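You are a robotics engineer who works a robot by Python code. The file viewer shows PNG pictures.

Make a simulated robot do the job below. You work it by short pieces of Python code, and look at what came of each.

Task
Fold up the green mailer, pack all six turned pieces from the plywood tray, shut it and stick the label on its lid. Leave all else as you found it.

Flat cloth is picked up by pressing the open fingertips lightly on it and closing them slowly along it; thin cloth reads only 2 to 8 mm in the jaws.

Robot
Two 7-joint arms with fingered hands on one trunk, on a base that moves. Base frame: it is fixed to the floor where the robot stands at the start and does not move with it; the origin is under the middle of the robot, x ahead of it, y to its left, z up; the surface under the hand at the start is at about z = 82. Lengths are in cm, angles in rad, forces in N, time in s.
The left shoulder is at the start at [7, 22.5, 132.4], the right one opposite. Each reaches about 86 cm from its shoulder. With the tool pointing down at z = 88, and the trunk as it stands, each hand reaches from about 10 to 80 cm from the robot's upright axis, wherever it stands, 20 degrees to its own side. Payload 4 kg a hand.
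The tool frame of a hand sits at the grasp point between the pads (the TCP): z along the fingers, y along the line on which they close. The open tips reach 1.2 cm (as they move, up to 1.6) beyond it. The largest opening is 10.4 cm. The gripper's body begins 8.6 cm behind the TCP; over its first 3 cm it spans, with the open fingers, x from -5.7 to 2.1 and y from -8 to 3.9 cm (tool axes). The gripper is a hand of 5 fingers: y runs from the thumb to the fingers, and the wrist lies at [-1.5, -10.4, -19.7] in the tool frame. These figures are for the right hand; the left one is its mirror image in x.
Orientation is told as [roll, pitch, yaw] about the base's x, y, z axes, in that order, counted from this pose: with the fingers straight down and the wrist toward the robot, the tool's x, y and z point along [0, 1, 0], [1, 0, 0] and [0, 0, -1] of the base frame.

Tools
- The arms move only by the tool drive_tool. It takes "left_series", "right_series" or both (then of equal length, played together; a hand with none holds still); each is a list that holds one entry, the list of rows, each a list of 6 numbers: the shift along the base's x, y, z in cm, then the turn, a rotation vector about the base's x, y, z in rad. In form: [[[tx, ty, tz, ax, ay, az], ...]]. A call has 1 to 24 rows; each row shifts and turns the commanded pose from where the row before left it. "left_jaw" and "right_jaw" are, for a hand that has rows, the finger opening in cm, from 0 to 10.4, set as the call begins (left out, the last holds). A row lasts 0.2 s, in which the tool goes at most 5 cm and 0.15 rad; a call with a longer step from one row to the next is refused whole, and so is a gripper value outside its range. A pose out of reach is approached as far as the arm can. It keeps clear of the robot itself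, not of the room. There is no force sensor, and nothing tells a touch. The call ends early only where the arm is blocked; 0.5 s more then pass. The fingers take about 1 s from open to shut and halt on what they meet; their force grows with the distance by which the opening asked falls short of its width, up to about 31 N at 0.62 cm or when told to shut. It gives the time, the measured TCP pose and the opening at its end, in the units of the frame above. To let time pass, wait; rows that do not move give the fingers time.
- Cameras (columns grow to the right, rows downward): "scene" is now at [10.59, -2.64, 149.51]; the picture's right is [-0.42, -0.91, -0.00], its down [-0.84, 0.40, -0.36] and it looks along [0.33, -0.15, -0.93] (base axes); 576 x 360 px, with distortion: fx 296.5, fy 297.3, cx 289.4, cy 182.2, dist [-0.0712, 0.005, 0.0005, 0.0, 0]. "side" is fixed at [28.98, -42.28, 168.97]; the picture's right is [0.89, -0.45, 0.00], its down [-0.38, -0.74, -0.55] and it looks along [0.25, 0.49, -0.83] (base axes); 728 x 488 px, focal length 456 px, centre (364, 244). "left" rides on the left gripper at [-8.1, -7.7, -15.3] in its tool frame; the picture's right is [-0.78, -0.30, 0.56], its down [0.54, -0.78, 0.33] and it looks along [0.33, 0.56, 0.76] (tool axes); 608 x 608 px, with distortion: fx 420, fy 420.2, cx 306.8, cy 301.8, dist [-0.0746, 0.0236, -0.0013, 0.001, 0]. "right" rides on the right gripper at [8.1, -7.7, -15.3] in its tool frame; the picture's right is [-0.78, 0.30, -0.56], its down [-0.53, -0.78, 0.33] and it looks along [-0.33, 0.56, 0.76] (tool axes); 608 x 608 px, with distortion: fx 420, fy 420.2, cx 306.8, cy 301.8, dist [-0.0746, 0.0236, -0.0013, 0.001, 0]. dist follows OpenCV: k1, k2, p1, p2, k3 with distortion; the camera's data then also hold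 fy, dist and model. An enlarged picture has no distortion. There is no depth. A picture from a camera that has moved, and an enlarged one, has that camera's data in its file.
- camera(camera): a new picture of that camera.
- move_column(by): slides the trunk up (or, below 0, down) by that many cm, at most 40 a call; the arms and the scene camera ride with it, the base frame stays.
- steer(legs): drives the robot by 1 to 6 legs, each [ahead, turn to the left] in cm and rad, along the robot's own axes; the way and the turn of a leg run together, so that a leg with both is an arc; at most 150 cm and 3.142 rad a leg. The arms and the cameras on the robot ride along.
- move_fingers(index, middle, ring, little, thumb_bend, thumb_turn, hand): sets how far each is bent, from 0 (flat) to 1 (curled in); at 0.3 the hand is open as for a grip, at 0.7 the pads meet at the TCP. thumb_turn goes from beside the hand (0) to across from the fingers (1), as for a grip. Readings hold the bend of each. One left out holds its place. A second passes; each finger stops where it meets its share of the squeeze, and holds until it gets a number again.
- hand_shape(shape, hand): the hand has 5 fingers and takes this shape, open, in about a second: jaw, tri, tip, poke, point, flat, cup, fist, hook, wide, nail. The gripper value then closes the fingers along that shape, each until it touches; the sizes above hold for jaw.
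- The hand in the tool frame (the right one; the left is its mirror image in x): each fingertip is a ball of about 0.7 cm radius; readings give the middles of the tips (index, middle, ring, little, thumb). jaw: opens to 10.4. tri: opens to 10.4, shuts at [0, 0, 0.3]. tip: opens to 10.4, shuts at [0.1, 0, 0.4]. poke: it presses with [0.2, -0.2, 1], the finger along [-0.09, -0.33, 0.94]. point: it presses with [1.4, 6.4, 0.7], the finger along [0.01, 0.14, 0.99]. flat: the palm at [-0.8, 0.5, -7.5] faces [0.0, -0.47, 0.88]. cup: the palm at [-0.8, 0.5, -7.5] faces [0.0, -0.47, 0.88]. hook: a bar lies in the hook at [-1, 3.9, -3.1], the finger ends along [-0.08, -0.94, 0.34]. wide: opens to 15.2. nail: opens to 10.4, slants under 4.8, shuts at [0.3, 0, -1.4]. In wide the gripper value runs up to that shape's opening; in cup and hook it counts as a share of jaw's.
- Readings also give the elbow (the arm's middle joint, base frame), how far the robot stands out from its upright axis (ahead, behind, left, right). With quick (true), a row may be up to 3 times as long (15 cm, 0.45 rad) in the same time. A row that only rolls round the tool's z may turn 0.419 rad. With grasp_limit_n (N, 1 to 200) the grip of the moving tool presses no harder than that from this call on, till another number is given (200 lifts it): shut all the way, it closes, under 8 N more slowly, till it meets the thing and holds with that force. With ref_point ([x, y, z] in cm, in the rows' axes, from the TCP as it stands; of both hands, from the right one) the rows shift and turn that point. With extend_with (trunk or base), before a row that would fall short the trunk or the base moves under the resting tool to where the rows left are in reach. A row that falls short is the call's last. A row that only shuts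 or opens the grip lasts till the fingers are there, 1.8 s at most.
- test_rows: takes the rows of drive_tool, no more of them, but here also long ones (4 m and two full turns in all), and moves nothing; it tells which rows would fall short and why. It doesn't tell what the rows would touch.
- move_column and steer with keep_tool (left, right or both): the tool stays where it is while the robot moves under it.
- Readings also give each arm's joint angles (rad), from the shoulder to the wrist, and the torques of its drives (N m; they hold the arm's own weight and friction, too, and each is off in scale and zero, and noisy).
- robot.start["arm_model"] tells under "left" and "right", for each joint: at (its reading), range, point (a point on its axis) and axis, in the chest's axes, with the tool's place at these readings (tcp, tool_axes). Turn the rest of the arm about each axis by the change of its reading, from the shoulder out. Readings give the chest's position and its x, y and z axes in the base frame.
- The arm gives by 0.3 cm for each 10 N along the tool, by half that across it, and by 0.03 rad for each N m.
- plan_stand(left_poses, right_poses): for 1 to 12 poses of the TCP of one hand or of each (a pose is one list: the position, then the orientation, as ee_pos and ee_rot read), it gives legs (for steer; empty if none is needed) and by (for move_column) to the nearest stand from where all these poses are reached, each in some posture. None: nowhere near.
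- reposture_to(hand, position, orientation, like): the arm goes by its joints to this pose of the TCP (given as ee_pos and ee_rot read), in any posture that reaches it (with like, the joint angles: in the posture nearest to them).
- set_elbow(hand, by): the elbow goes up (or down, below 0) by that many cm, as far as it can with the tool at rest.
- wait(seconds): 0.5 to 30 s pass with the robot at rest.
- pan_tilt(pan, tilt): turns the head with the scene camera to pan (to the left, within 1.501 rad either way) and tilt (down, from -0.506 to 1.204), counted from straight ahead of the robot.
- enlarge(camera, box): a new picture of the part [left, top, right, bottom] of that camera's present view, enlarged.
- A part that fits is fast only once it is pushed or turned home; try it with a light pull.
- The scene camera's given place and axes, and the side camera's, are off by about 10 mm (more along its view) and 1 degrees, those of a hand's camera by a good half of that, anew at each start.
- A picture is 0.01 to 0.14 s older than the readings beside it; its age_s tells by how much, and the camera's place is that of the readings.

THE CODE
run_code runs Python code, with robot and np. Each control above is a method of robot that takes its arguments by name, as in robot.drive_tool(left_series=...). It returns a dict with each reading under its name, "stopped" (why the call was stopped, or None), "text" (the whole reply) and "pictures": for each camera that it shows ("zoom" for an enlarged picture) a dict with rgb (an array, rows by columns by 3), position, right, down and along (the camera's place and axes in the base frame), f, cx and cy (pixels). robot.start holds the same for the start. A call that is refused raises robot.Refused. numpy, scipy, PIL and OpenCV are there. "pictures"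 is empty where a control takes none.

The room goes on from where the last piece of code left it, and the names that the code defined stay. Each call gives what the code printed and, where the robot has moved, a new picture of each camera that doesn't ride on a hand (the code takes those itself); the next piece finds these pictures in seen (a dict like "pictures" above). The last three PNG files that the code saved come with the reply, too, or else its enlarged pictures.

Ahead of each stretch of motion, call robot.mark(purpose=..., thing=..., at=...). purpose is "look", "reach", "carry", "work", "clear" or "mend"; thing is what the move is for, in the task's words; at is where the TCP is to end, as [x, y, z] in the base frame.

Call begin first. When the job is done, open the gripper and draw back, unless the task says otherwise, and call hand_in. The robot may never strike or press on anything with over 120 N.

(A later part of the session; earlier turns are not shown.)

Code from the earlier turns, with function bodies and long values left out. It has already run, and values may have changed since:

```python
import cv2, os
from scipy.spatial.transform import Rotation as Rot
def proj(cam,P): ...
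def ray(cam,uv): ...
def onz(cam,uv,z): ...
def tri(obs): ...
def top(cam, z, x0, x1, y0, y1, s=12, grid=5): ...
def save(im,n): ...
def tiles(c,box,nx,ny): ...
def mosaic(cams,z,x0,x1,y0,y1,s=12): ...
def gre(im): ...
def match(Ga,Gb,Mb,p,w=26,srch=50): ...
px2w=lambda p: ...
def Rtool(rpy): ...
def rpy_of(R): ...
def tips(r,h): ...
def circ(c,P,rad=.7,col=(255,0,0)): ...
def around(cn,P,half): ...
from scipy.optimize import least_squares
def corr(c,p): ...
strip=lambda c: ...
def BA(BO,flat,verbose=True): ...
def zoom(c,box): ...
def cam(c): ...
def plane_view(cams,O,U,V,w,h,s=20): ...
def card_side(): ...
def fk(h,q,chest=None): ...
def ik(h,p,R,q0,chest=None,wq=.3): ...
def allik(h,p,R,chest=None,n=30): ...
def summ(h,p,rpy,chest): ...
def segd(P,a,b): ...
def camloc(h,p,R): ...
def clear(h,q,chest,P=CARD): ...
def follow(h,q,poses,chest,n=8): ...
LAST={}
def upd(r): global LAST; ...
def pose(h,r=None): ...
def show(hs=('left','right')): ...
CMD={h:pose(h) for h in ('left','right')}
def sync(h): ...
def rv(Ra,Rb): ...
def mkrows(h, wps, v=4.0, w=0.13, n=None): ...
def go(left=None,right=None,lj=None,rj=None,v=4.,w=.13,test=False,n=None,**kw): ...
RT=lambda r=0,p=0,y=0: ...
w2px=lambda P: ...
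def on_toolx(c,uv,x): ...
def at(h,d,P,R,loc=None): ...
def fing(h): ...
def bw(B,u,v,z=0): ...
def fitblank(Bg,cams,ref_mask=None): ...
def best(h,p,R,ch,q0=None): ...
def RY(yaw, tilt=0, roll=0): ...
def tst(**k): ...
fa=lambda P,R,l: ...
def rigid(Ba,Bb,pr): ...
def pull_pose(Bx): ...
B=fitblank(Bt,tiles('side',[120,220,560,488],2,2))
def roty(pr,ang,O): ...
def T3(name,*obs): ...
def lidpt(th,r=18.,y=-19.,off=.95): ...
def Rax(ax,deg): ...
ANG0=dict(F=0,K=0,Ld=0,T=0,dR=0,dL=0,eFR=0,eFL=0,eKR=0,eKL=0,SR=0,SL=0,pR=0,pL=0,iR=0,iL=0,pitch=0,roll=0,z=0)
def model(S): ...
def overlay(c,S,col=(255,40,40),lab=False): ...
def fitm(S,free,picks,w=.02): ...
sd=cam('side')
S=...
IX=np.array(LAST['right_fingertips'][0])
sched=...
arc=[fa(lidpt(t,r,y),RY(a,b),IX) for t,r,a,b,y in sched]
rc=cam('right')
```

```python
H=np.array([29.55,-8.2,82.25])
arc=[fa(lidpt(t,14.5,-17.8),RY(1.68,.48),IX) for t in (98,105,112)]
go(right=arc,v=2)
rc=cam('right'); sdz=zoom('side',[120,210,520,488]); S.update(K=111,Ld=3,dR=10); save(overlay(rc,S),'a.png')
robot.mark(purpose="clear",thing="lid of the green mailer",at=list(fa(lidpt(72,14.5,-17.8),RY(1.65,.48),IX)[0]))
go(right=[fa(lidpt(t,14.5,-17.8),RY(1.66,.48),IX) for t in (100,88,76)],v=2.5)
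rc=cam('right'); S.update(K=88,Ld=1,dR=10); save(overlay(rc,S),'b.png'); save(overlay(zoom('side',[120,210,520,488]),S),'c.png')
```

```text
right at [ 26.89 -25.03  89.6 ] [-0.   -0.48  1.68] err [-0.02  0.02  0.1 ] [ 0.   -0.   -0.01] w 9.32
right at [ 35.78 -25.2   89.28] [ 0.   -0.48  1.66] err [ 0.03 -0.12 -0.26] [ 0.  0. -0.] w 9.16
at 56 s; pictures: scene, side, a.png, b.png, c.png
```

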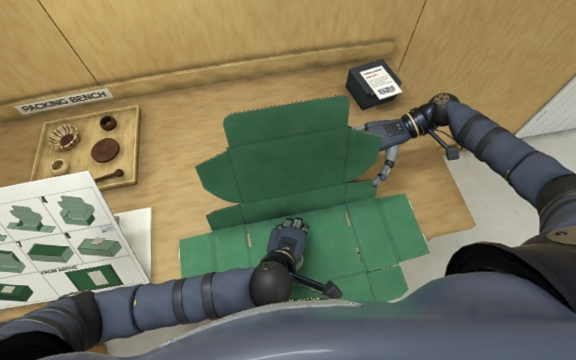

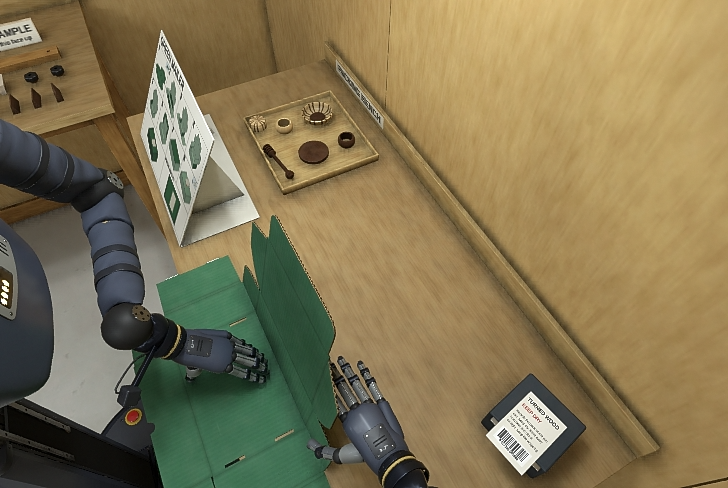

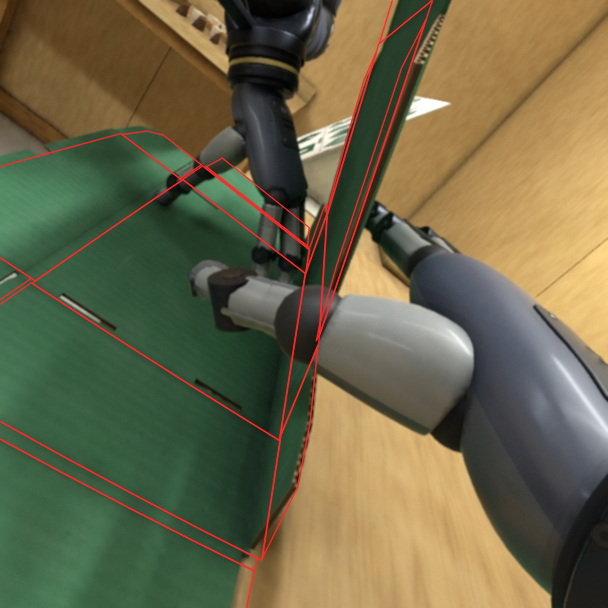

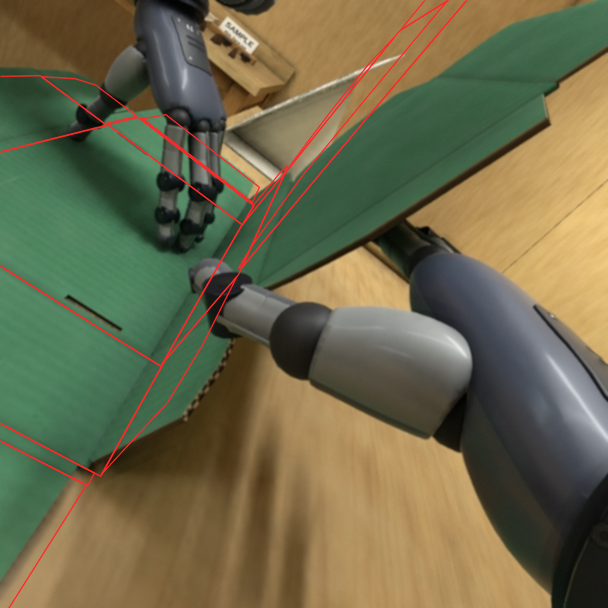

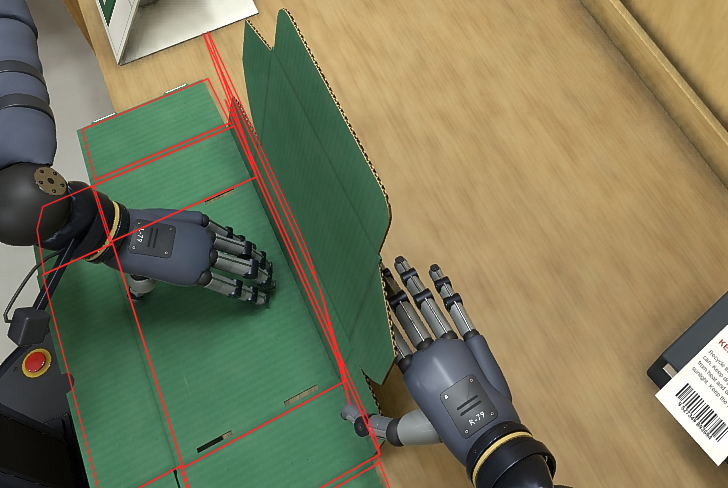

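```python
rc=cam('right'); sdz=zoom('side',[120,210,520,488]); s1=zoom('scene',[170,80,440,305])
S.update(K=76,Ld=0,dR=10)
S=fitm(S,['K','Ld','dR','dL','x','y','a','T'],[(rc,'dR',4,(549,122)),(rc,'Ld',1,(555,83)),(rc,'eKR',2,(186,418)),(rc,'eKR',1,(92,465)),(rc,'Ld',2,(440,78)),
 (sdz,'dL',4,(246,20)),(sdz,'Ld',2,(271,48)),(sdz,'Ld',1,(383,253)),(sdz,'dR',4,(391,364)),(sdz,'iL',2,(207,78)),(sdz,'iL',1,(78,129)),(sdz,'eKL',2,(233,98)),(sdz,'T',4,(285,10))])
save(overlay(rc,S),'a.png'); save(overlay(sdz,S),'b.png'); save(overlay(s1,S),'c.png')
m=model(S); n_=np.cross(m['Ld'][1]-m['Ld'][0],m['Ld'][3]-m['Ld'][0]); n_/=np.linalg.norm(n_); print((tips(LAST,'right')-m['Ld'][0])@n_)
```

```text
{'K': 75.6, 'Ld': -0.2, 'dR': 11.7, 'dL': 0.7, 'x': 20.6, 'y': -8.1, 'a': 0.014, 'T': 3.1} res [0.28 0.12 0.12 0.19 0.52 0.   0.24 0.76 0.5  0.21 0.16 0.25 0.55]
[-0.86 -2.97 -5.31 -7.49  2.99]
at 56 s; pictures: a.png, b.png, c.png
```

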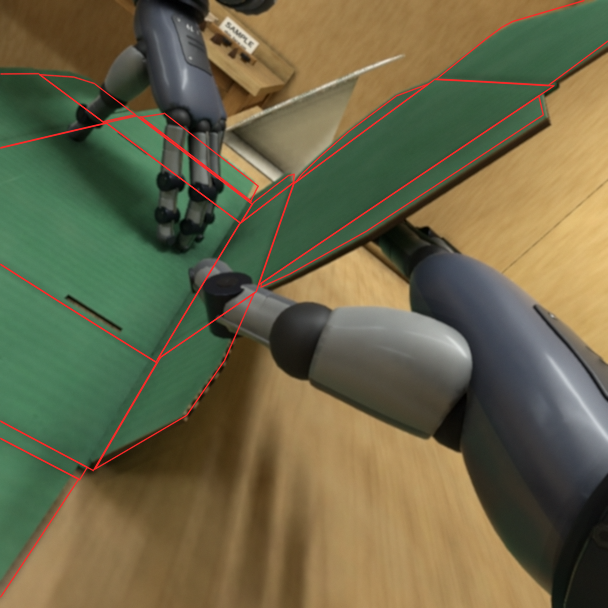

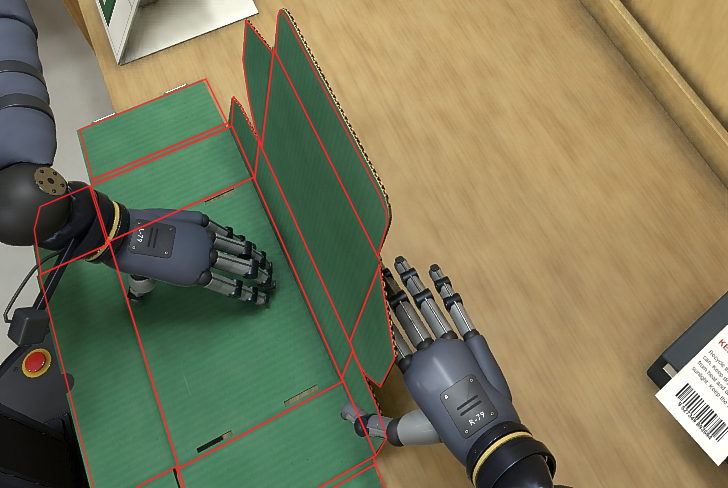

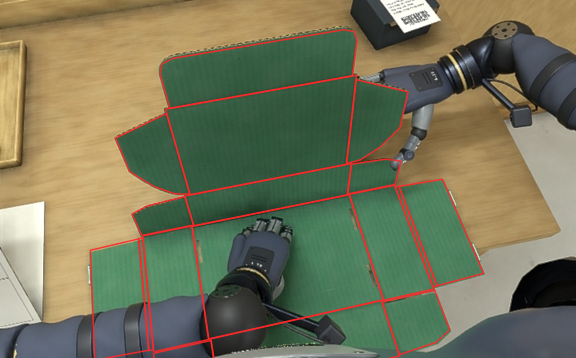

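```python
go(right=[fa(lidpt(66,14.5,-18.3),RY(1.6,.48),IX),fa(lidpt(56,14.5,-18.8),RY(1.55,.48),IX)],v=2)
rc=cam('right'); sdz=zoom('side',[120,210,520,488]); S.update(K=64,T=0)
save(overlay(rc,S),'a.png'); save(overlay(sdz,S),'b.png')
```

```text
right at [ 39.48 -26.25  87.12] [ 0.   -0.48  1.55] err [ 0.08 -0.02 -0.07] [ 0.  0. -0.] w 9.21
at 57 s; pictures: scene, side, a.png, b.png
```

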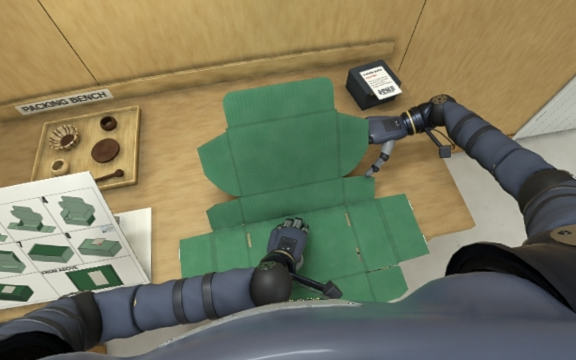

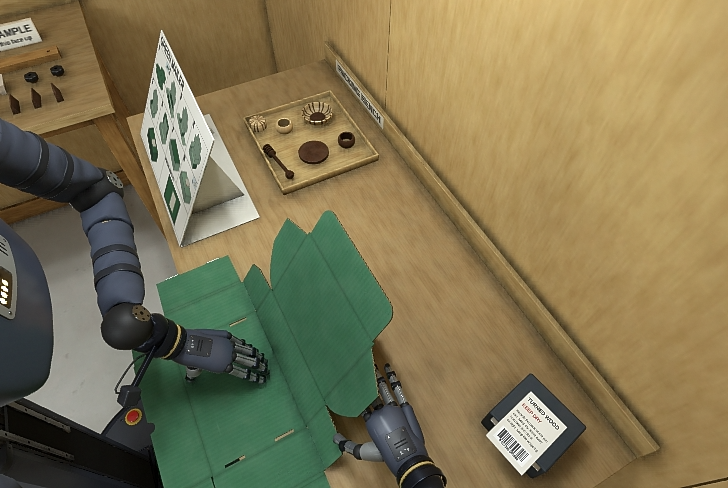

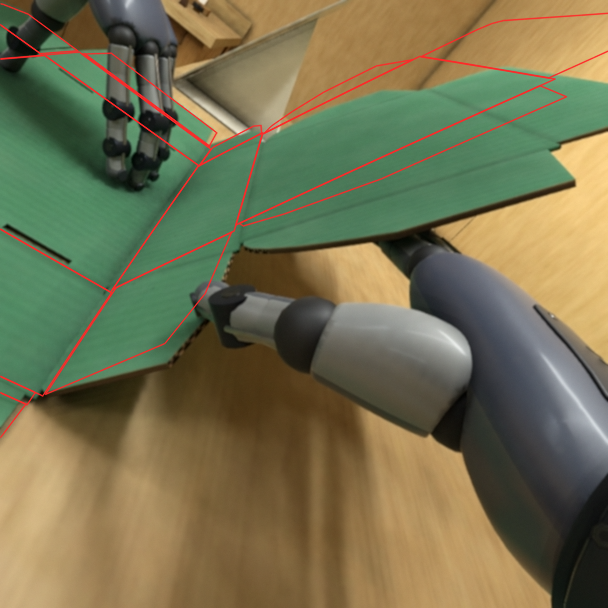

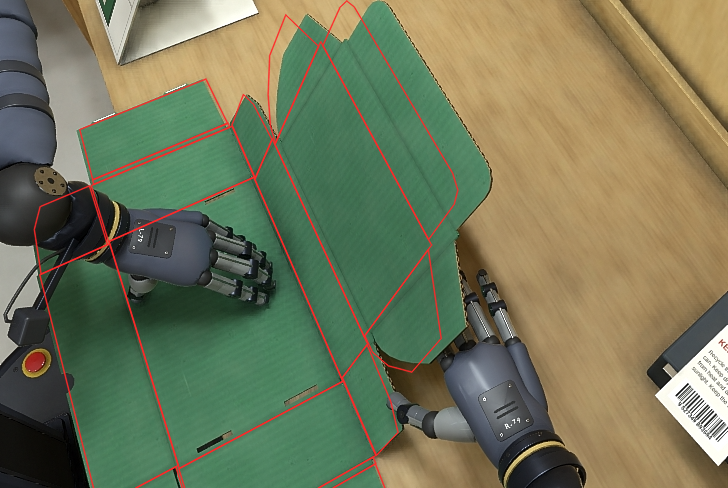

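```python
S.update(K=57)
S=fitm(S,['K','Ld','dR','dL','T'],[(rc,'dR',4,(574,180)),(rc,'Ld',1,(561,143)),(rc,'eKR',2,(171,364)),(rc,'eKR',1,(42,395)),(rc,'Ld',2,(437,88)),(rc,'K',1,(243,241)),
 (sdz,'dL',4,(306,15)),(sdz,'Ld',2,(343,41)),(sdz,'Ld',1,(456,238)),(sdz,'dR',4,(466,325)),(sdz,'eKL',2,(247,96))])
m=model(S); n_=np.cross(m['Ld'][1]-m['Ld'][0],m['Ld'][3]-m['Ld'][0]); n_/=np.linalg.norm(n_); print((tips(LAST,'right')-m['Ld'][0])@n_)
save(overlay(sdz,S),'b.png'); save(zoom('right',[300,130,500,330])['rgb'],'a.png'); print(LAST['right_joint torques'])
```

```text
{'K': 58.5, 'Ld': -2.3, 'dR': 9.2, 'dL': 1.1, 'T': 0.0} res [0.12 0.16 0.35 0.14 1.02 0.17 0.11 0.24 0.11 0.31 0.3 ]
[-1.27 -3.22 -5.24 -6.76  0.49]
[10.88, 7.95, 4.56, 3.39, 0.88, -0.36, -0.07]
at 57 s; pictures: b.png, a.png
```

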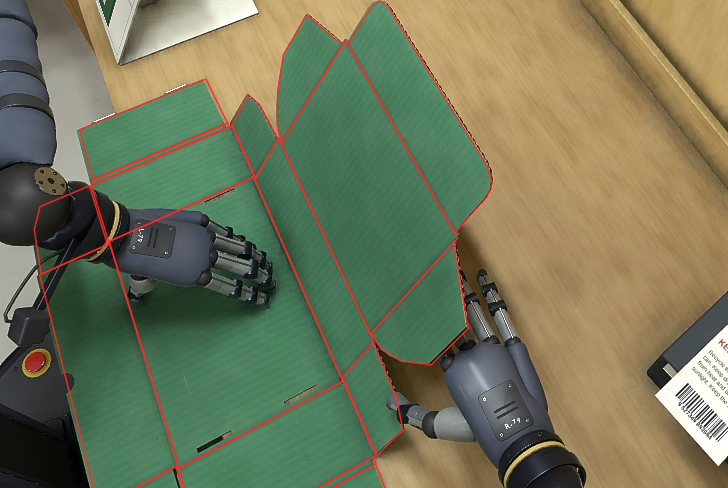

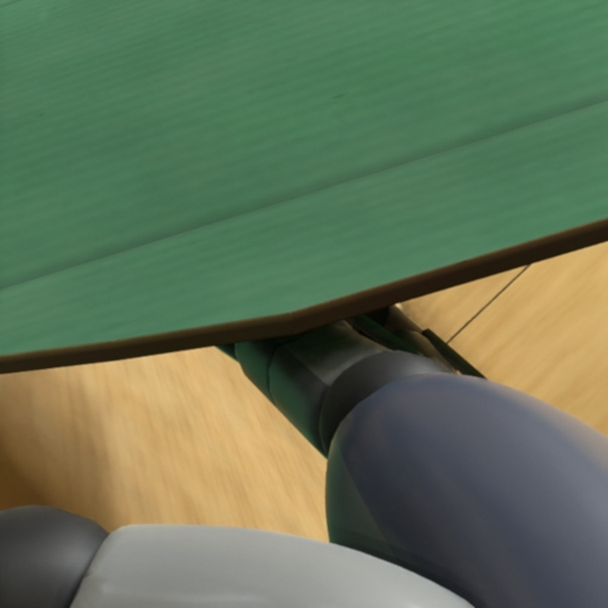

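```python
MCP=np.array([[.9,1.9,-6.5],[-1.1,2.6,-6.1],[-3.1,1.8,-6.3],[-4.7,.3,-7.4]])
def spheres(h,pr,ft):
    m=np.array([1 if h=='right' else -1,1,1]); ft=np.array(ft)*m; o=[]
    def seg(a,b,r1,r2,n,name):
        for t in np.linspace(0,1,n): o.append((a+(b-a)*t,r1+(r2-r1)*t,name))
    for i in range(4):
        a,b=MCP[i],ft[i]; d=np.linalg.norm(b-a); e=(b-a)/d; l1,l2=4.5,min(4.3,max(3.4,d*.49+.2))
        x=np.clip((l1**2-l2**2+d*d)/(2*d),-l1,l1); hh=np.sqrt(max(l1**2-x*x,0)); nn=np.array([0,e[2],-e[1]]); nn/=np.linalg.norm(nn)
        pip=a+e*x+nn*hh; bulge=nn*min(.5,hh*.25)
        seg(a,pip,1.05,.9,5,'f%d'%i); mid=(pip+b)/2+bulge; seg(pip,mid,.9,.8,3,'f%d'%i); seg(mid,b,.8,.7,3,'tip%d'%i)
        seg(a+np.array([0,-.88,-.47])*1.2,np.array([a[0]*.6-.6,-5.5,-10.5]),1.35,1.8,6,'palm')
    tb=np.array([1.0,-3.6,-8.6]); b=ft[4]; d=np.linalg.norm(b-tb); e=(b-tb)/d
    nn=np.array([0,-e[2],e[1]])+np.array([max(b[0],0)*.3,0,0]); nn-=e*(nn@e); nn/=np.linalg.norm(nn); hh=np.sqrt(max(9.7**2-d*d,0))*.36
    j1=tb+e*d*.38+nn*hh; j2=tb+e*d*.76+nn*hh
    seg(tb,j1,1.6,1.4,4,'thb'); seg(j1,j2,1.1,.95,4,'th'); seg(j2,b,.9,.72,4,'tip4')
    seg(np.array([-1.3,-5.8,-11.8]),np.array([-1.5,-8.6,-16.5]),2.8,3.6,3,'stub'); o.append((np.array([-1.5,-10.4,-19.7]),4.8,'wrist'))
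    seg(np.array([1.5,-8.6,-16.8]),np.array([8.1,-8.4,-16.5]),1.,1.,5,'camarm'); o.append((np.array([8.5,-8.3,-16.2]),2.1,'cam'))
    C=np.array([c*m for c,_,_ in o]); return pr[0]+C@pr[1].T,np.array([r for _,r,_ in o]),[n for _,_,n in o]
def polyd(C,P):
    n=np.cross(P[1]-P[0],P[-1]-P[0]); n/=np.linalg.norm(n); h=(C-P[0])@n; ins=np.ones(len(C),bool); de=np.full(len(C),1e9); cen=P.mean(0)
    for i in range(len(P)):
        a,b=P[i],P[(i+1)%len(P)]; t=np.clip((C-a)@(b-a)/((b-a)@(b-a)),0,1); de=np.minimum(de,np.linalg.norm(C-a-t[:,None]*(b-a),axis=1))
        s=np.cross(b-a,n); ins&=((C-a)@s)*((cen-a)@s)>=0
    return np.where(ins,np.abs(h),de)
def gaps(h,pr,ft,S,lim=1.5,skip=()):
    C,r,nm=spheres(h,pr,ft); out={}
    for n,P in model(S).items():
        if n in skip: continue
        d=polyd(C,P)-r-.1; i=d.argmin()
        if d[i]<lim: out[n]=(nm[i],round(float(d[i]),1))
    k=C[:,0]>16.7-r
    if k.any():
        d=np.where(k,C[:,2]-r-81.95,99); i=d.argmin()
        if d[i]<lim: out['table']=(nm[i],round(float(d[i]),1))
    return out
def hh_gap(pl,fl,pr,fr):
    A,ra,na=spheres('left',pl,fl);Bq,rb,nb=spheres('right',pr,fr); D=np.linalg.norm(A[:,None]-Bq[None],axis=2)-ra[:,None]-rb[None]; i,j=np.unravel_index(D.argmin(),D.shape); return na[i],nb[j],round(float(D.min()),1)
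def drawhand(c,h,im=None):
    C,r,_=spheres(h,pose(h),LAST[h+'_fingertips']); im=c['rgb'].copy() if im is None else im
    for p,rr in zip(C,r):
        u=proj(c,p); d=(p-c['position'])@c['along']; cv2.circle(im,(int(u[0]*16),int(u[1]*16)),int(16*rr*c['f']/d),(255,255,0),1,cv2.LINE_AA,4)
    return im
sdz=zoom('side',[70,270,450,488]); save(drawhand(sdz,'right',drawhand(sdz,'left')),'a.png'); save(drawhand(cam('right'),'left'),'b.png')
FLAT_L=np.array([[-1.13,9.5,-2.3],[1.03,10.5,-1.85],[3.3,9.4,-2.0],[5.5,7.3,-3.4],[-4.58,5.37,-4.56]])
for yaw,tl in ((-.6,.1),(-.85,.1),(-.85,.2)):
    pl=fa((20.3,-8,82.9),RY(yaw,tl),FLAT_L[1]); print(yaw,tl); tst(left=[(pl[0]+[0,0,2],pl[1]),pl])
    for K in (135,145,155): print(K,gaps('left',pl,FLAT_L,{**S,'K':K,'Ld':3},2.5,('floor',)))
```

```text
-0.6 0.1
['every row is in reach']
135 {'F': ('tip4', 2.1), 'T': ('wrist', 2.0), 'table': ('tip1', 0.2)}
145 {'F': ('tip4', 2.1), 'Ld': ('stub', 0.9), 'T': ('wrist', -2.1), 'dL': ('stub', 1.3), 'table': ('tip1', 0.2)}
155 {'F': ('tip4', 2.1), 'K': ('tip3', 1.6), 'Ld': ('stub', -2.2), 'T': ('stub', -2.5), 'dL': ('stub', -0.9), 'table': ('tip1', 0.2)}
-0.85 0.1
['every row is in reach']
135 {'F': ('tip4', 2.1), 'Ld': ('f3', 2.4), 'T': ('wrist', 2.4), 'dL': ('stub', 2.0), 'table': ('tip1', 0.2)}
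145 {'F': ('tip4', 2.1), 'K': ('f3', 1.5), 'Ld': ('stub', 0.1), 'T': ('stub', 0.7), 'dL': ('stub', -1.1), 'table': ('tip1', 0.2)}
155 {'F': ('tip4', 2.1), 'K': ('tip3', 0.4), 'Ld': ('stub', -1.5), 'T': ('cam', -1.4), 'dL': ('stub', -2.5), 'table': ('tip1', 0.2)}
-0.85 0.2
['every row is in reach']
135 {'F': ('tip4', 1.5), 'table': ('tip2', 0.2)}
145 {'F': ('tip4', 1.5), 'K': ('f3', 1.9), 'Ld': ('f3', 1.2), 'T': ('stub', 2.5), 'dL': ('stub', 0.3), 'table': ('tip2', 0.2)}
155 {'F': ('tip4', 1.5), 'K': ('tip3', 0.7), 'Ld': ('f3', -0.7), 'T': ('cam', -0.6), 'dL': ('stub', -2.6), 'table': ('tip2', 0.2)}
at 57 s; pictures: scene, side, a.png, b.png
```

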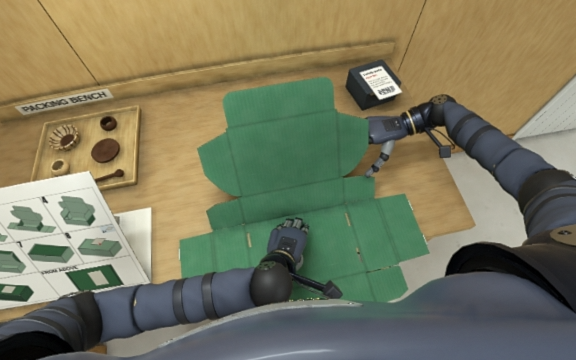

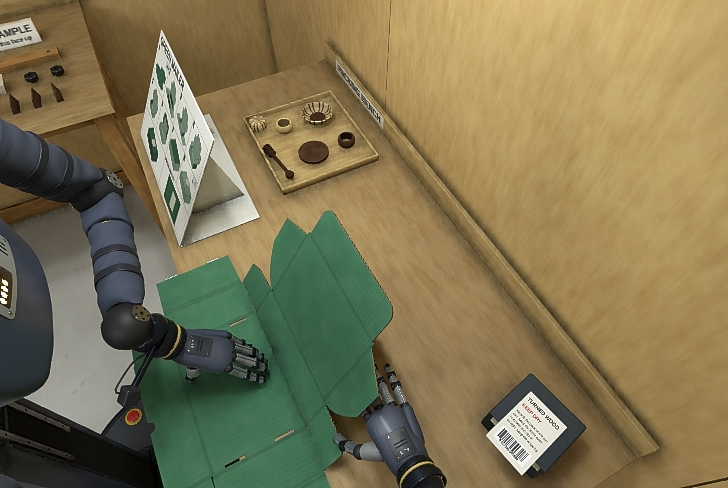

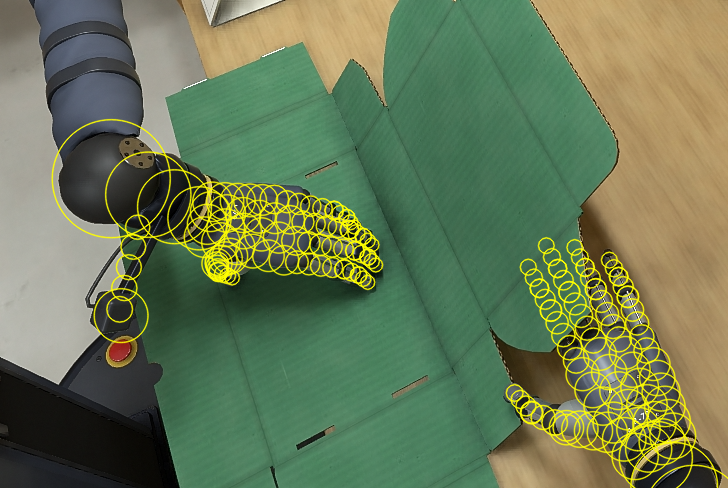

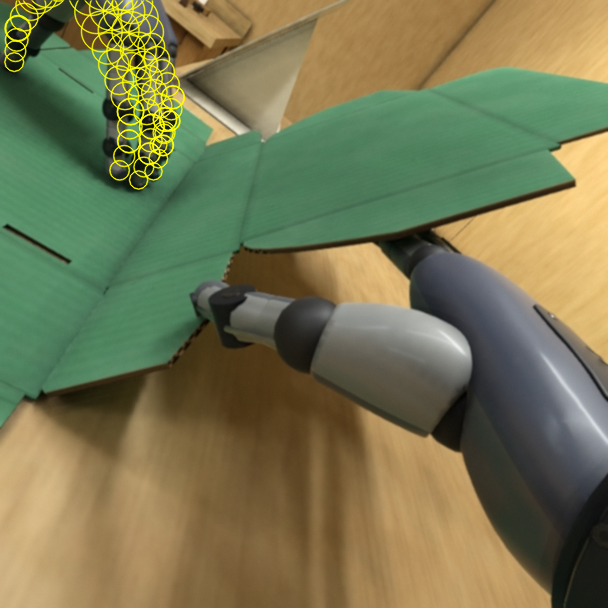

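```python
Rl=RY(-.72,.24); pl=fa((20.4,-7.5,82.9),Rl,FLAT_L[1])
print([ (K,gaps('left',pl,FLAT_L,{**S,'K':K,'Ld':3},2,('floor',))) for K in (140,148)])
robot.mark(purpose="reach",thing="floor of the green mailer: low hold for over-folding the back wall",at=list(pl[0]))
go(left=[(CMD['left'][0]+[-.5,.3,2],None)],n=1)
upd(robot.hand_shape(shape='flat',hand='left'))
go(left=[(pl[0]+[0,0,1.6],pl[1])],v=2.5); fing('left')
zt_=tips(LAST,'left')[:3,2].min()
go(left=[(CMD['left'][0]+[0,0,82.85-zt_-.55],None)],v=.8); fing('left'); show()
```

```text
[(140, {'F': ('tip4', 1.3), 'table': ('tip2', 0.1)}), (148, {'F': ('tip4', 1.3), 'Ld': ('f3', 1.3), 'T': ('wrist', 1.4), 'dL': ('stub', 1.4), 'table': ('tip2', 0.1)})]
left at [17.98 -5.19 84.33] [-0.01  0.02 -0.45] err [-0.24  0.16 -0.03] [-0.  0.  0.] w 11.77
left at [12.1  -1.68 80.51] [ 0.   -0.24 -0.72] err [-0.28  0.16  0.3 ] [0. 0. 0.] w 9.6
left tips tool [[-1.1, 9.56, -2.46], [1.12, 10.56, -1.98], [3.18, 9.77, -2.39], [5.4, 7.26, -3.32], [-3.98, 5.71, -4.73]] 
   world [[17.93, -8.24, 85.15], [20.21, -7.29, 84.92], [20.91, -5.17, 85.14], [20.38, -1.75, 85.45], [12.81, -7.6, 86.45]] 
   torq [3.83, 1.62, 2.36, 8.43, -1.41, 0.49, 0.12]
left at [12.3  -1.89 78.03] [ 0.   -0.25 -0.72] err [-0.08 -0.05  0.45] [-0.01 -0.01  0.  ] w 9.6
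left tips tool [[-1.1, 9.56, -2.46], [1.15, 10.83, -2.29], [3.3, 9.91, -2.46], [5.4, 7.26, -3.32], [-3.98, 5.71, -4.73]] 
   world [[18.09, -8.4, 82.8], [20.53, -7.54, 82.95], [21.24, -5.31, 82.88], [20.52, -1.9, 83.06], [12.96, -7.75, 84.03]] 
   torq [2.91, 2.36, 2.03, 6.13, -0.32, 0.4, 0.06]
left [12.3, -1.89, 78.03] [0.0, -0.252, -0.717] w 9.6 flat elbow [5.71, 38.49, 104.22] q [ 0.23  0.56 -1.76  1.91 -0.79 -0.96  1.4 ]
right [39.43, -26.22, 87.11] [-0.001, -0.48, 1.55] w 9.17 fingers elbow [11.97, -45.08, 112.0] q [ 0.5   0.79 -0.74  1.06  2.18 -1.33 -1.87]
chest [-7.83, 0.03, 132.61] card clearance 16.8 t 61.5
at 61 s; pictures: scene, side
```

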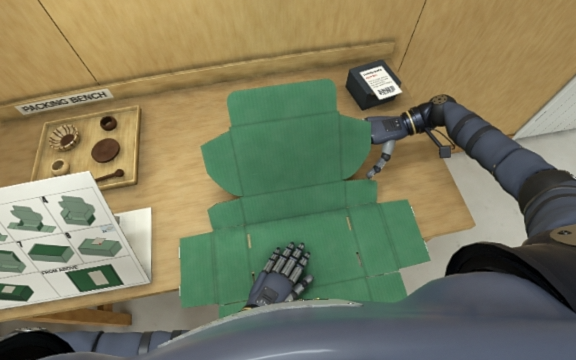

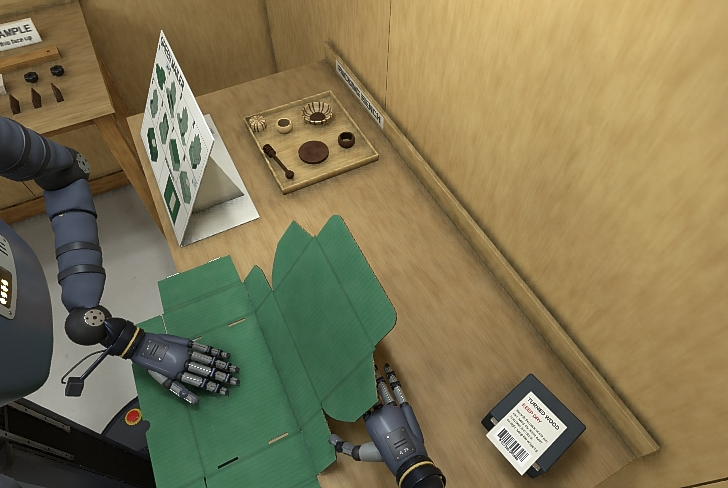

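```python
def gmask(im):
    f=cv2.GaussianBlur(im,(0,0),.8).astype(np.float32); r,g,b=f[...,0],f[...,1],f[...,2]
    return ((g-r)/(g+r+8)>.07)&((g-b)/(g+b+8)>.04)
def robmask(c):
    m=np.zeros(c['rgb'].shape[:2],np.uint8)
    for h in('left','right'):
        C,r,_=spheres(h,pose(h),LAST[h+'_fingertips']); pts=fk(h,LAST[h+'_joint angles'],LAST['chest position'])[2]
        C=np.vstack([C,np.linspace(pts[1],pts[3],10),np.linspace(pts[3],pts[5],10)]); r=np.r_[r,[6]*10,[5]*10]
        for p,rr in zip(C,r):
            d=(p-c['position'])@c['along']
            if d>3:
                u=proj(c,p)
                if np.abs(u).max()<5000: cv2.circle(m,(int(u[0]),int(u[1])),int((rr+.35)*c['f']/d)+2,1,-1)
    f=c['rgb'].astype(int); m|=cv2.dilate(cv2.erode(((f[...,2]>f[...,1]+6)&(f[...,2]>f[...,0]+10)).astype(np.uint8),np.ones((3,3))),np.ones((11,11)))
    m[:3]=m[-3:]=1;m[:,:3]=m[:,-3:]=1
    return m>0
def silh(c,m):
    s=np.zeros(c['rgb'].shape[:2],np.uint8)
    for P in m.values():
        Q=np.vstack([np.linspace(P[i],P[(i+1)%len(P)],4) for i in range(len(P))])
        if ((Q-c['position'])@c['along']).min()>1: cv2.fillPoly(s,[np.clip(proj(c,Q)*16,-1e6,1e6).astype(np.int32)],1,shift=4)
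    return cv2.morphologyEx(s,cv2.MORPH_CLOSE,np.ones((5,5)))
def samples(m,n=7): return np.vstack([np.linspace(P[i],P[(i+1)%len(P)],n+2)[1:-1] for P in m.values() for i in range(len(P))])
from scipy.ndimage import map_coordinates
def autofit(S,free,cams,it=4):
    D=[]
    for c in cams:
        g=cv2.morphologyEx(gmask(c['rgb']).astype(np.uint8),cv2.MORPH_CLOSE,np.ones((5,5)))
        sdf=cv2.distanceTransform(1-g,cv2.DIST_L2,5)-cv2.distanceTransform(g,cv2.DIST_L2,5); D.append((c,cv2.GaussianBlur(sdf,(0,0),1),robmask(c)))
    S=dict(S); sc=np.array([.02 if k=='a' else 1 if k in 'xyz' else 5 for k in free]); xi=np.array([{**ANG0,**S}[k] for k in free],float)
    for k_ in range(it):
        m=model(S); Q=samples(m); sel=[]
        for c,sdf,rm in D:
            s=silh(c,m); din=cv2.distanceTransform(s,cv2.DIST_L2,3); u=proj(c,Q); hh,ww=s.shape
            ok=(u[:,0]>3)&(u[:,0]<ww-4)&(u[:,1]>3)&(u[:,1]<hh-4); ui=np.where(ok[:,None],u,0).round().astype(int)
            sel.append(ok&(din[ui[:,1],ui[:,0]]<2.5)&~rm[ui[:,1],ui[:,0]])
        def f(x):
            S2=dict(S); S2.update(zip(free,x*sc)); Q=samples(model(S2)); o=[]
            for (c,sdf,rm),k in zip(D,sel):
                u=proj(c,Q[k]); o.append(map_coordinates(sdf,[u[:,1],u[:,0]],order=1,mode='nearest')*((Q[k]-c['position'])@c['along'])/c['f'])
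            return np.r_[np.concatenate(o),.03*(x-xi/sc)]
        x0=np.array([{**ANG0,**S}[k] for k in free],float)/sc
        s=least_squares(f,x0,loss='soft_l1' if k_<it-2 else 'cauchy',f_scale=.2,diff_step=None,x_scale=1,max_nfev=25); S.update(zip(free,s.x*sc))
    print({k:round(float(S[k]),3 if k=='a' else 2 if k in 'xyz' else 1) for k in free},'n',sum(k.sum() for k in sel),'med',np.median(np.abs(s.fun)).round(2)); return S
def views(hands=('right',)):
    return [zoom('side',[90,190,530,488]),zoom('scene',[160,60,460,320])]+[cam(h) for h in hands]
def sheet(cs,S,name='a.png',ov=True):
    ims=[overlay(c,S) if ov else c['rgb'] for c in cs]; hh=560
    ims=[cv2.resize(i,(int(i.shape[1]*hh/i.shape[0]),hh),interpolation=cv2.INTER_AREA if i.shape[0]>hh else cv2.INTER_CUBIC) for i in ims]
    save(np.hstack(ims[:2]),name)
    if len(ims)>2: save(np.hstack(ims[2:]),'h_'+name)
S.update(x=20.2,y=-8.3,a=-.01); V=views()
S=autofit(S,['x','y','a','K','Ld','dR'],V); sheet(V,S)
```

```text
{'x': 19.64, 'y': -7.88, 'a': -0.017, 'K': 53.1, 'Ld': 0.2, 'dR': 10.0} n 555 med 0.08
at 61 s; pictures: a.png, h_a.png
```

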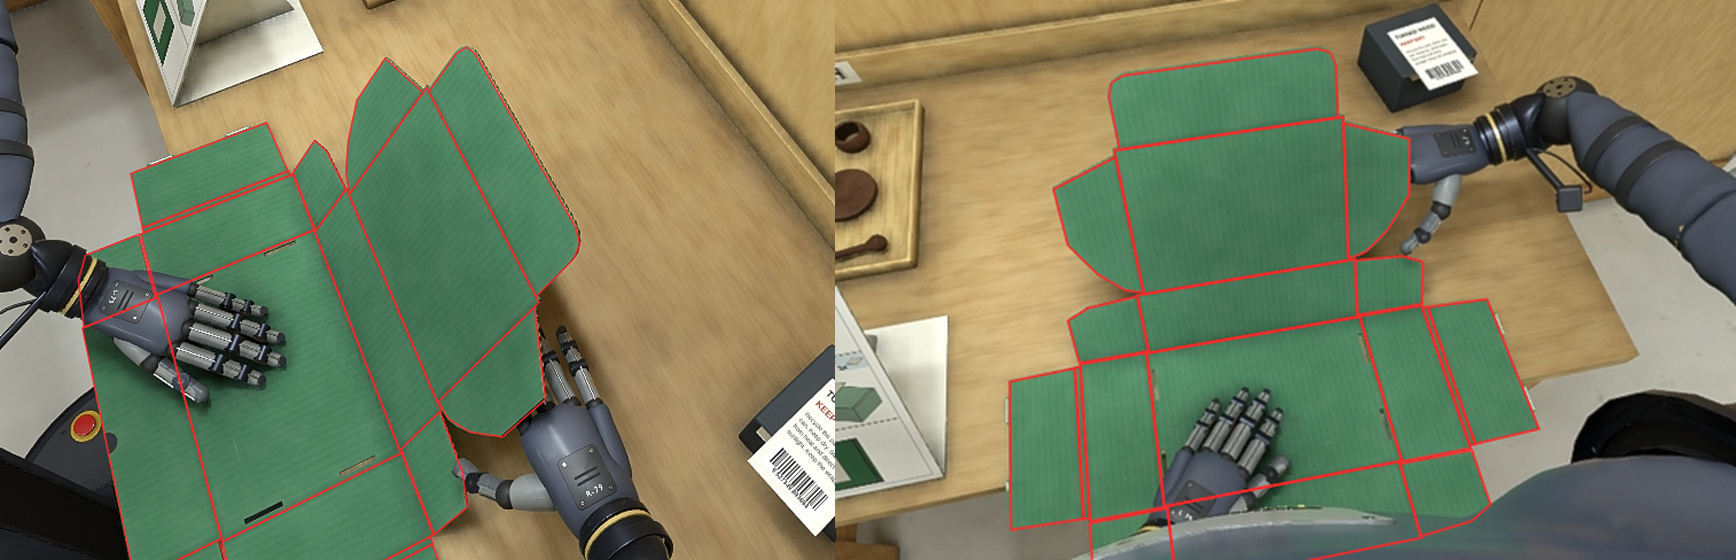

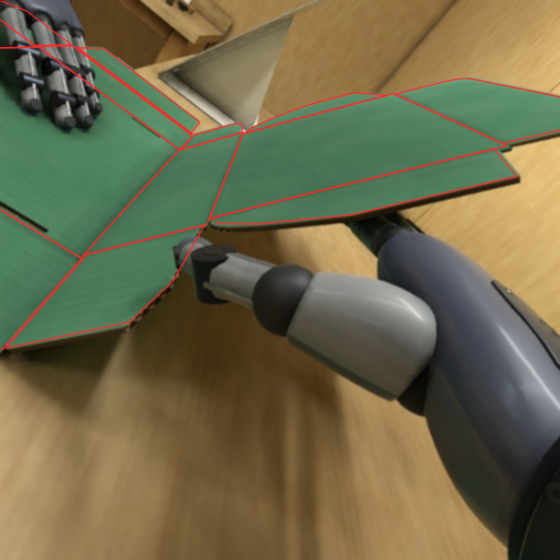

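```python
m=model(S); n_=np.cross(m['Ld'][1]-m['Ld'][0],m['Ld'][3]-m['Ld'][0]); n_/=np.linalg.norm(n_); print((tips(LAST,'right')-m['Ld'][0])@n_, gaps('right',pose('right'),LAST['right_fingertips'],S))
save(zoom('scene',[330,95,426,175])['rgb'],'a.png'); save(zoom('side',[340,340,450,430])['rgb'],'b.png')
```

```text
[-1.16 -3.02 -5.01 -6.52  1.05] {'Ld': ('tip0', 0.3), 'dR': ('f0', 0.3), 'eKR': ('tip4', 1.1)}
at 61 s; pictures: a.png, b.png
```

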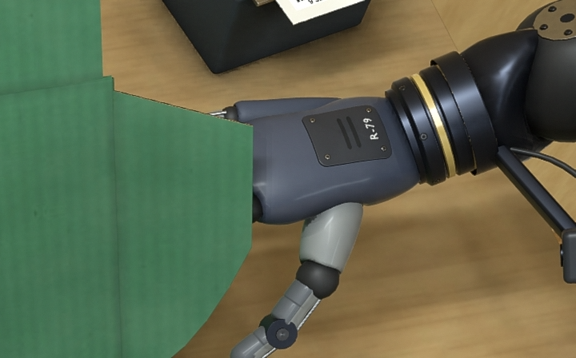

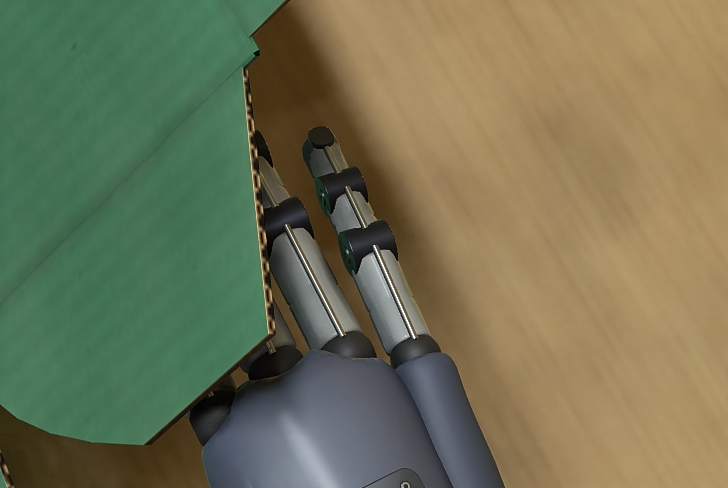

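```python
for K in (143,147,151): print(K,gaps('left',pose('left'),LAST['left_fingertips'],{**S,'K':K,'Ld':3},1.5,('floor','F')))
H=np.array([28.13,-8,82.2]); IX=np.array(LAST['right_fingertips'][0])
sched=[(68,14,-17.8,1.6,.5),(85,13,-17.3,1.68,.48),(100,12.3,-17.3,1.68,.45),(115,11.6,-17.3,1.68,.4),(127,11,-17.3,1.68,.35),(138,10.7,-17.3,1.68,.3),(147,10.5,-17.3,1.68,.27)]
arc=[fa(lidpt(t,r,y),RY(a,b),IX) for t,r,y,a,b in sched]
for (t,*_),p_ in zip(sched,arc): print(t,gaps('right',p_,LAST['right_fingertips'],{**S,'K':t,'Ld':0,'dR':8},.8),hh_gap(pose('left'),LAST['left_fingertips'],p_,LAST['right_fingertips']))
tst(right=arc)
```

```text
143 {'table': ('tip0', 0.1)}
147 {'T': ('wrist', 1.2), 'table': ('tip0', 0.1)}
151 {'Ld': ('stub', 0.7), 'T': ('wrist', 0.5), 'dL': ('stub', 0.5), 'table': ('tip0', 0.1)}
68 {'Ld': ('tip0', 0.1), 'dR': ('f0', 0.1)} ('tip1', 'tip0', 19.5)
85 {'Ld': ('tip0', 0.1), 'dR': ('f0', 0.4)} ('tip1', 'tip0', 17.0)
100 {'Ld': ('tip0', 0.1), 'dR': ('f0', 0.5)} ('tip1', 'tip0', 15.0)
115 {'Ld': ('tip0', 0.1), 'dR': ('f0', 0.6)} ('tip1', 'tip1', 12.9)
127 {'Ld': ('tip0', 0.1), 'dR': ('f0', 0.7)} ('tip1', 'tip1', 11.1)
138 {'Ld': ('tip0', 0.2), 'dR': ('f0', 0.8)} ('tip1', 'tip1', 9.8)
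147 {'Ld': ('tip0', 0.2)} ('tip1', 'tip1', 8.8)
['every row is in reach']
at 61 s; pictures: scene, side
```

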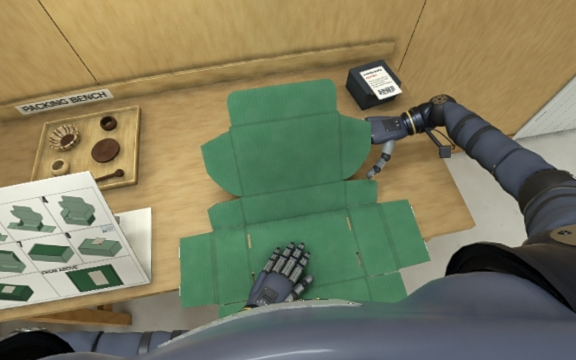

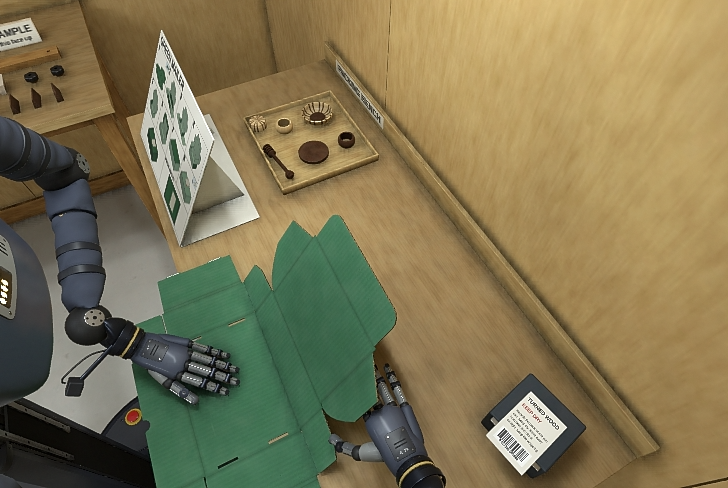

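```python
robot.mark(purpose="work",thing="back wall of the green mailer: over-fold its crease",at=list(arc[-1][0]))
go(left=[(CMD['left'][0]+[0,0,-.2],None)],right=arc[:4],v=2.5)
V=views(); S.update(K=113,Ld=2); S=autofit(S,['x','y','a','K','Ld','dR','pitch'],V)
if abs(S['x']-19.64)<.7 and abs(S['a']+.017)<.05 and S['pitch']<3:
    go(right=arc[4:],v=1.6); V=views(); S.update(K=145); S=autofit(S,['x','y','a','K','Ld','dR','pitch'],V)
sheet(V,S); fing('left'); print(LAST['right_joint torques'])
```

```text
left at [12.41 -2.03 77.96] [ 0.   -0.26 -0.72] err [ 0.03 -0.19  0.58] [-0.01 -0.02  0.  ] w 9.6
right at [ 26.1  -25.13  87.02] [ 0.   -0.41  1.68] err [-0.07 -0.04 -0.07] [ 0.  0. -0.] w 9.3
{'x': 19.65, 'y': -7.77, 'a': -0.017, 'K': 109.8, 'Ld': 4.5, 'dR': 8.8, 'pitch': -0.0} n 366 med 0.1
right at [ 22.06 -25.74  83.68] [ 0.   -0.29  1.67] err [ 0.06  0.07 -0.1 ] [ 0.02  0.   -0.01] w 9.58
{'x': 19.65, 'y': -7.85, 'a': -0.018, 'K': 135.7, 'Ld': 10.4, 'dR': 13.4, 'pitch': 1.3} n 294 med 0.15
left tips tool [[-1.25, 9.64, -2.49], [1.17, 10.69, -2.0], [3.33, 9.7, -2.37], [5.39, 7.18, -3.24], [-3.98, 5.71, -4.73]] 
   world [[18.11, -8.71, 82.88], [20.56, -7.64, 82.68], [21.19, -5.32, 82.79], [20.54, -2.02, 82.98], [13.01, -7.89, 84.01]] 
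   torq [1.94, 4.16, 1.2, 4.39, 0.77, 0.11, -0.02]
[3.44, 10.01, 2.95, 2.21, -0.23, -0.49, -0.31]
at 64 s; pictures: scene, side, a.png, h_a.png
```

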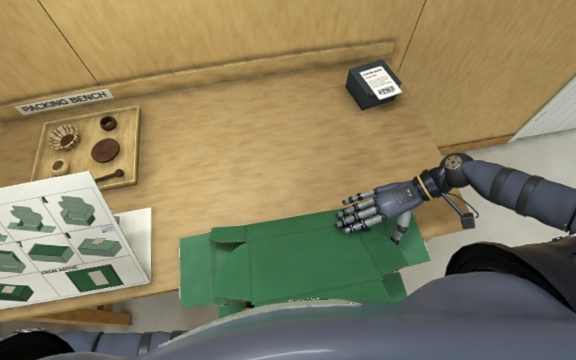

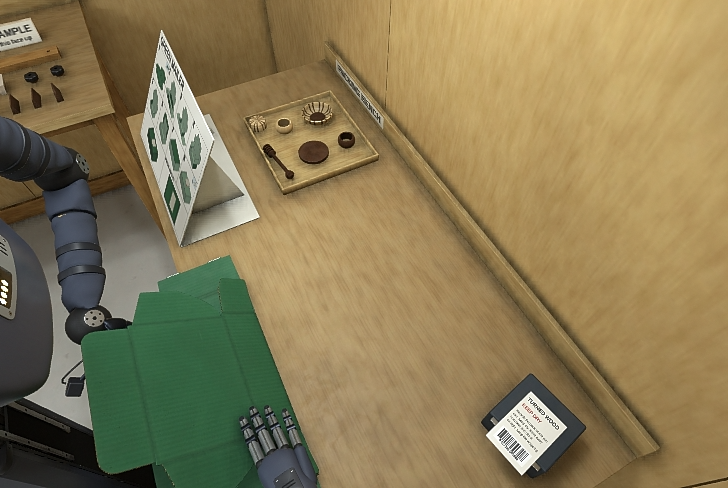

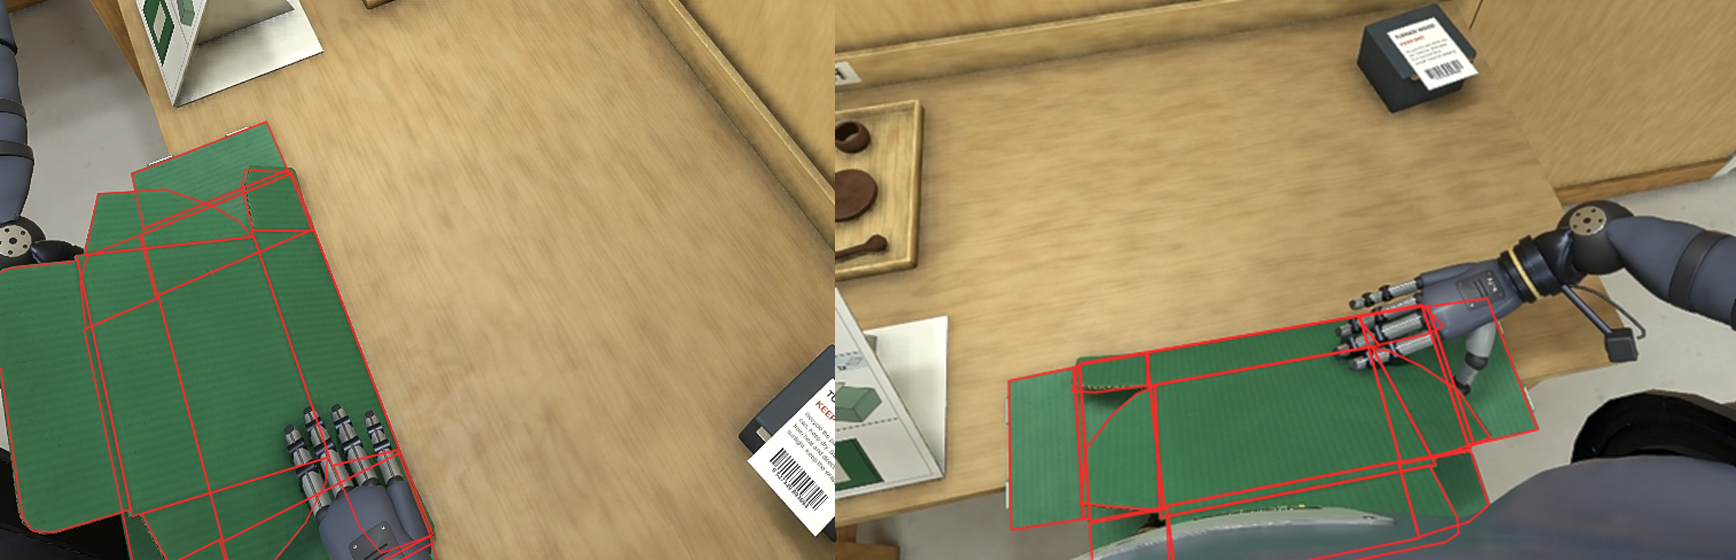

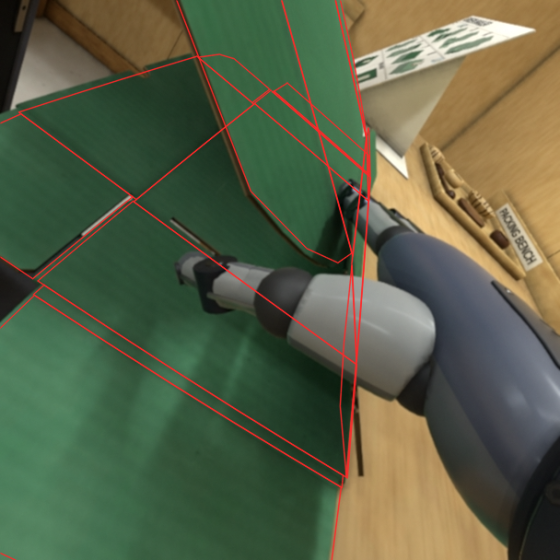

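```python
robot.mark(purpose="clear",thing="back wall of the green mailer",at=list(fa(lidpt(62,14,-17.8),RY(1.58,.48),IX)[0]))
go(right=arc[-2::-1]+[fa(lidpt(60,14,-18),RY(1.58,.48),IX)],v=3)
V=views(); S.update(K=68,Ld=0,dR=9,pitch=0); S=autofit(S,['x','y','a','K','Ld','dR'],V); sheet(V,S)
print(gaps('right',pose('right'),LAST['right_fingertips'],S,4)); print(LAST['right_joint torques'])
```

```text
right at [ 37.26 -25.62  87.06] [-0.   -0.48  1.58] err [ 0.02 -0.17 -0.15] [ 0. -0.  0.] w 9.18
{'x': 19.65, 'y': -7.88, 'a': -0.017, 'K': 61.3, 'Ld': -0.4, 'dR': 11.1} n 541 med 0.08
{'Ld': ('f0', 0.4), 'dR': ('f0', 0.4), 'eKR': ('tip4', 0.6)}
[10.39, 8.94, 4.52, 4.23, 0.92, -0.35, -0.02]
at 66 s; pictures: scene, side, a.png, h_a.png
```

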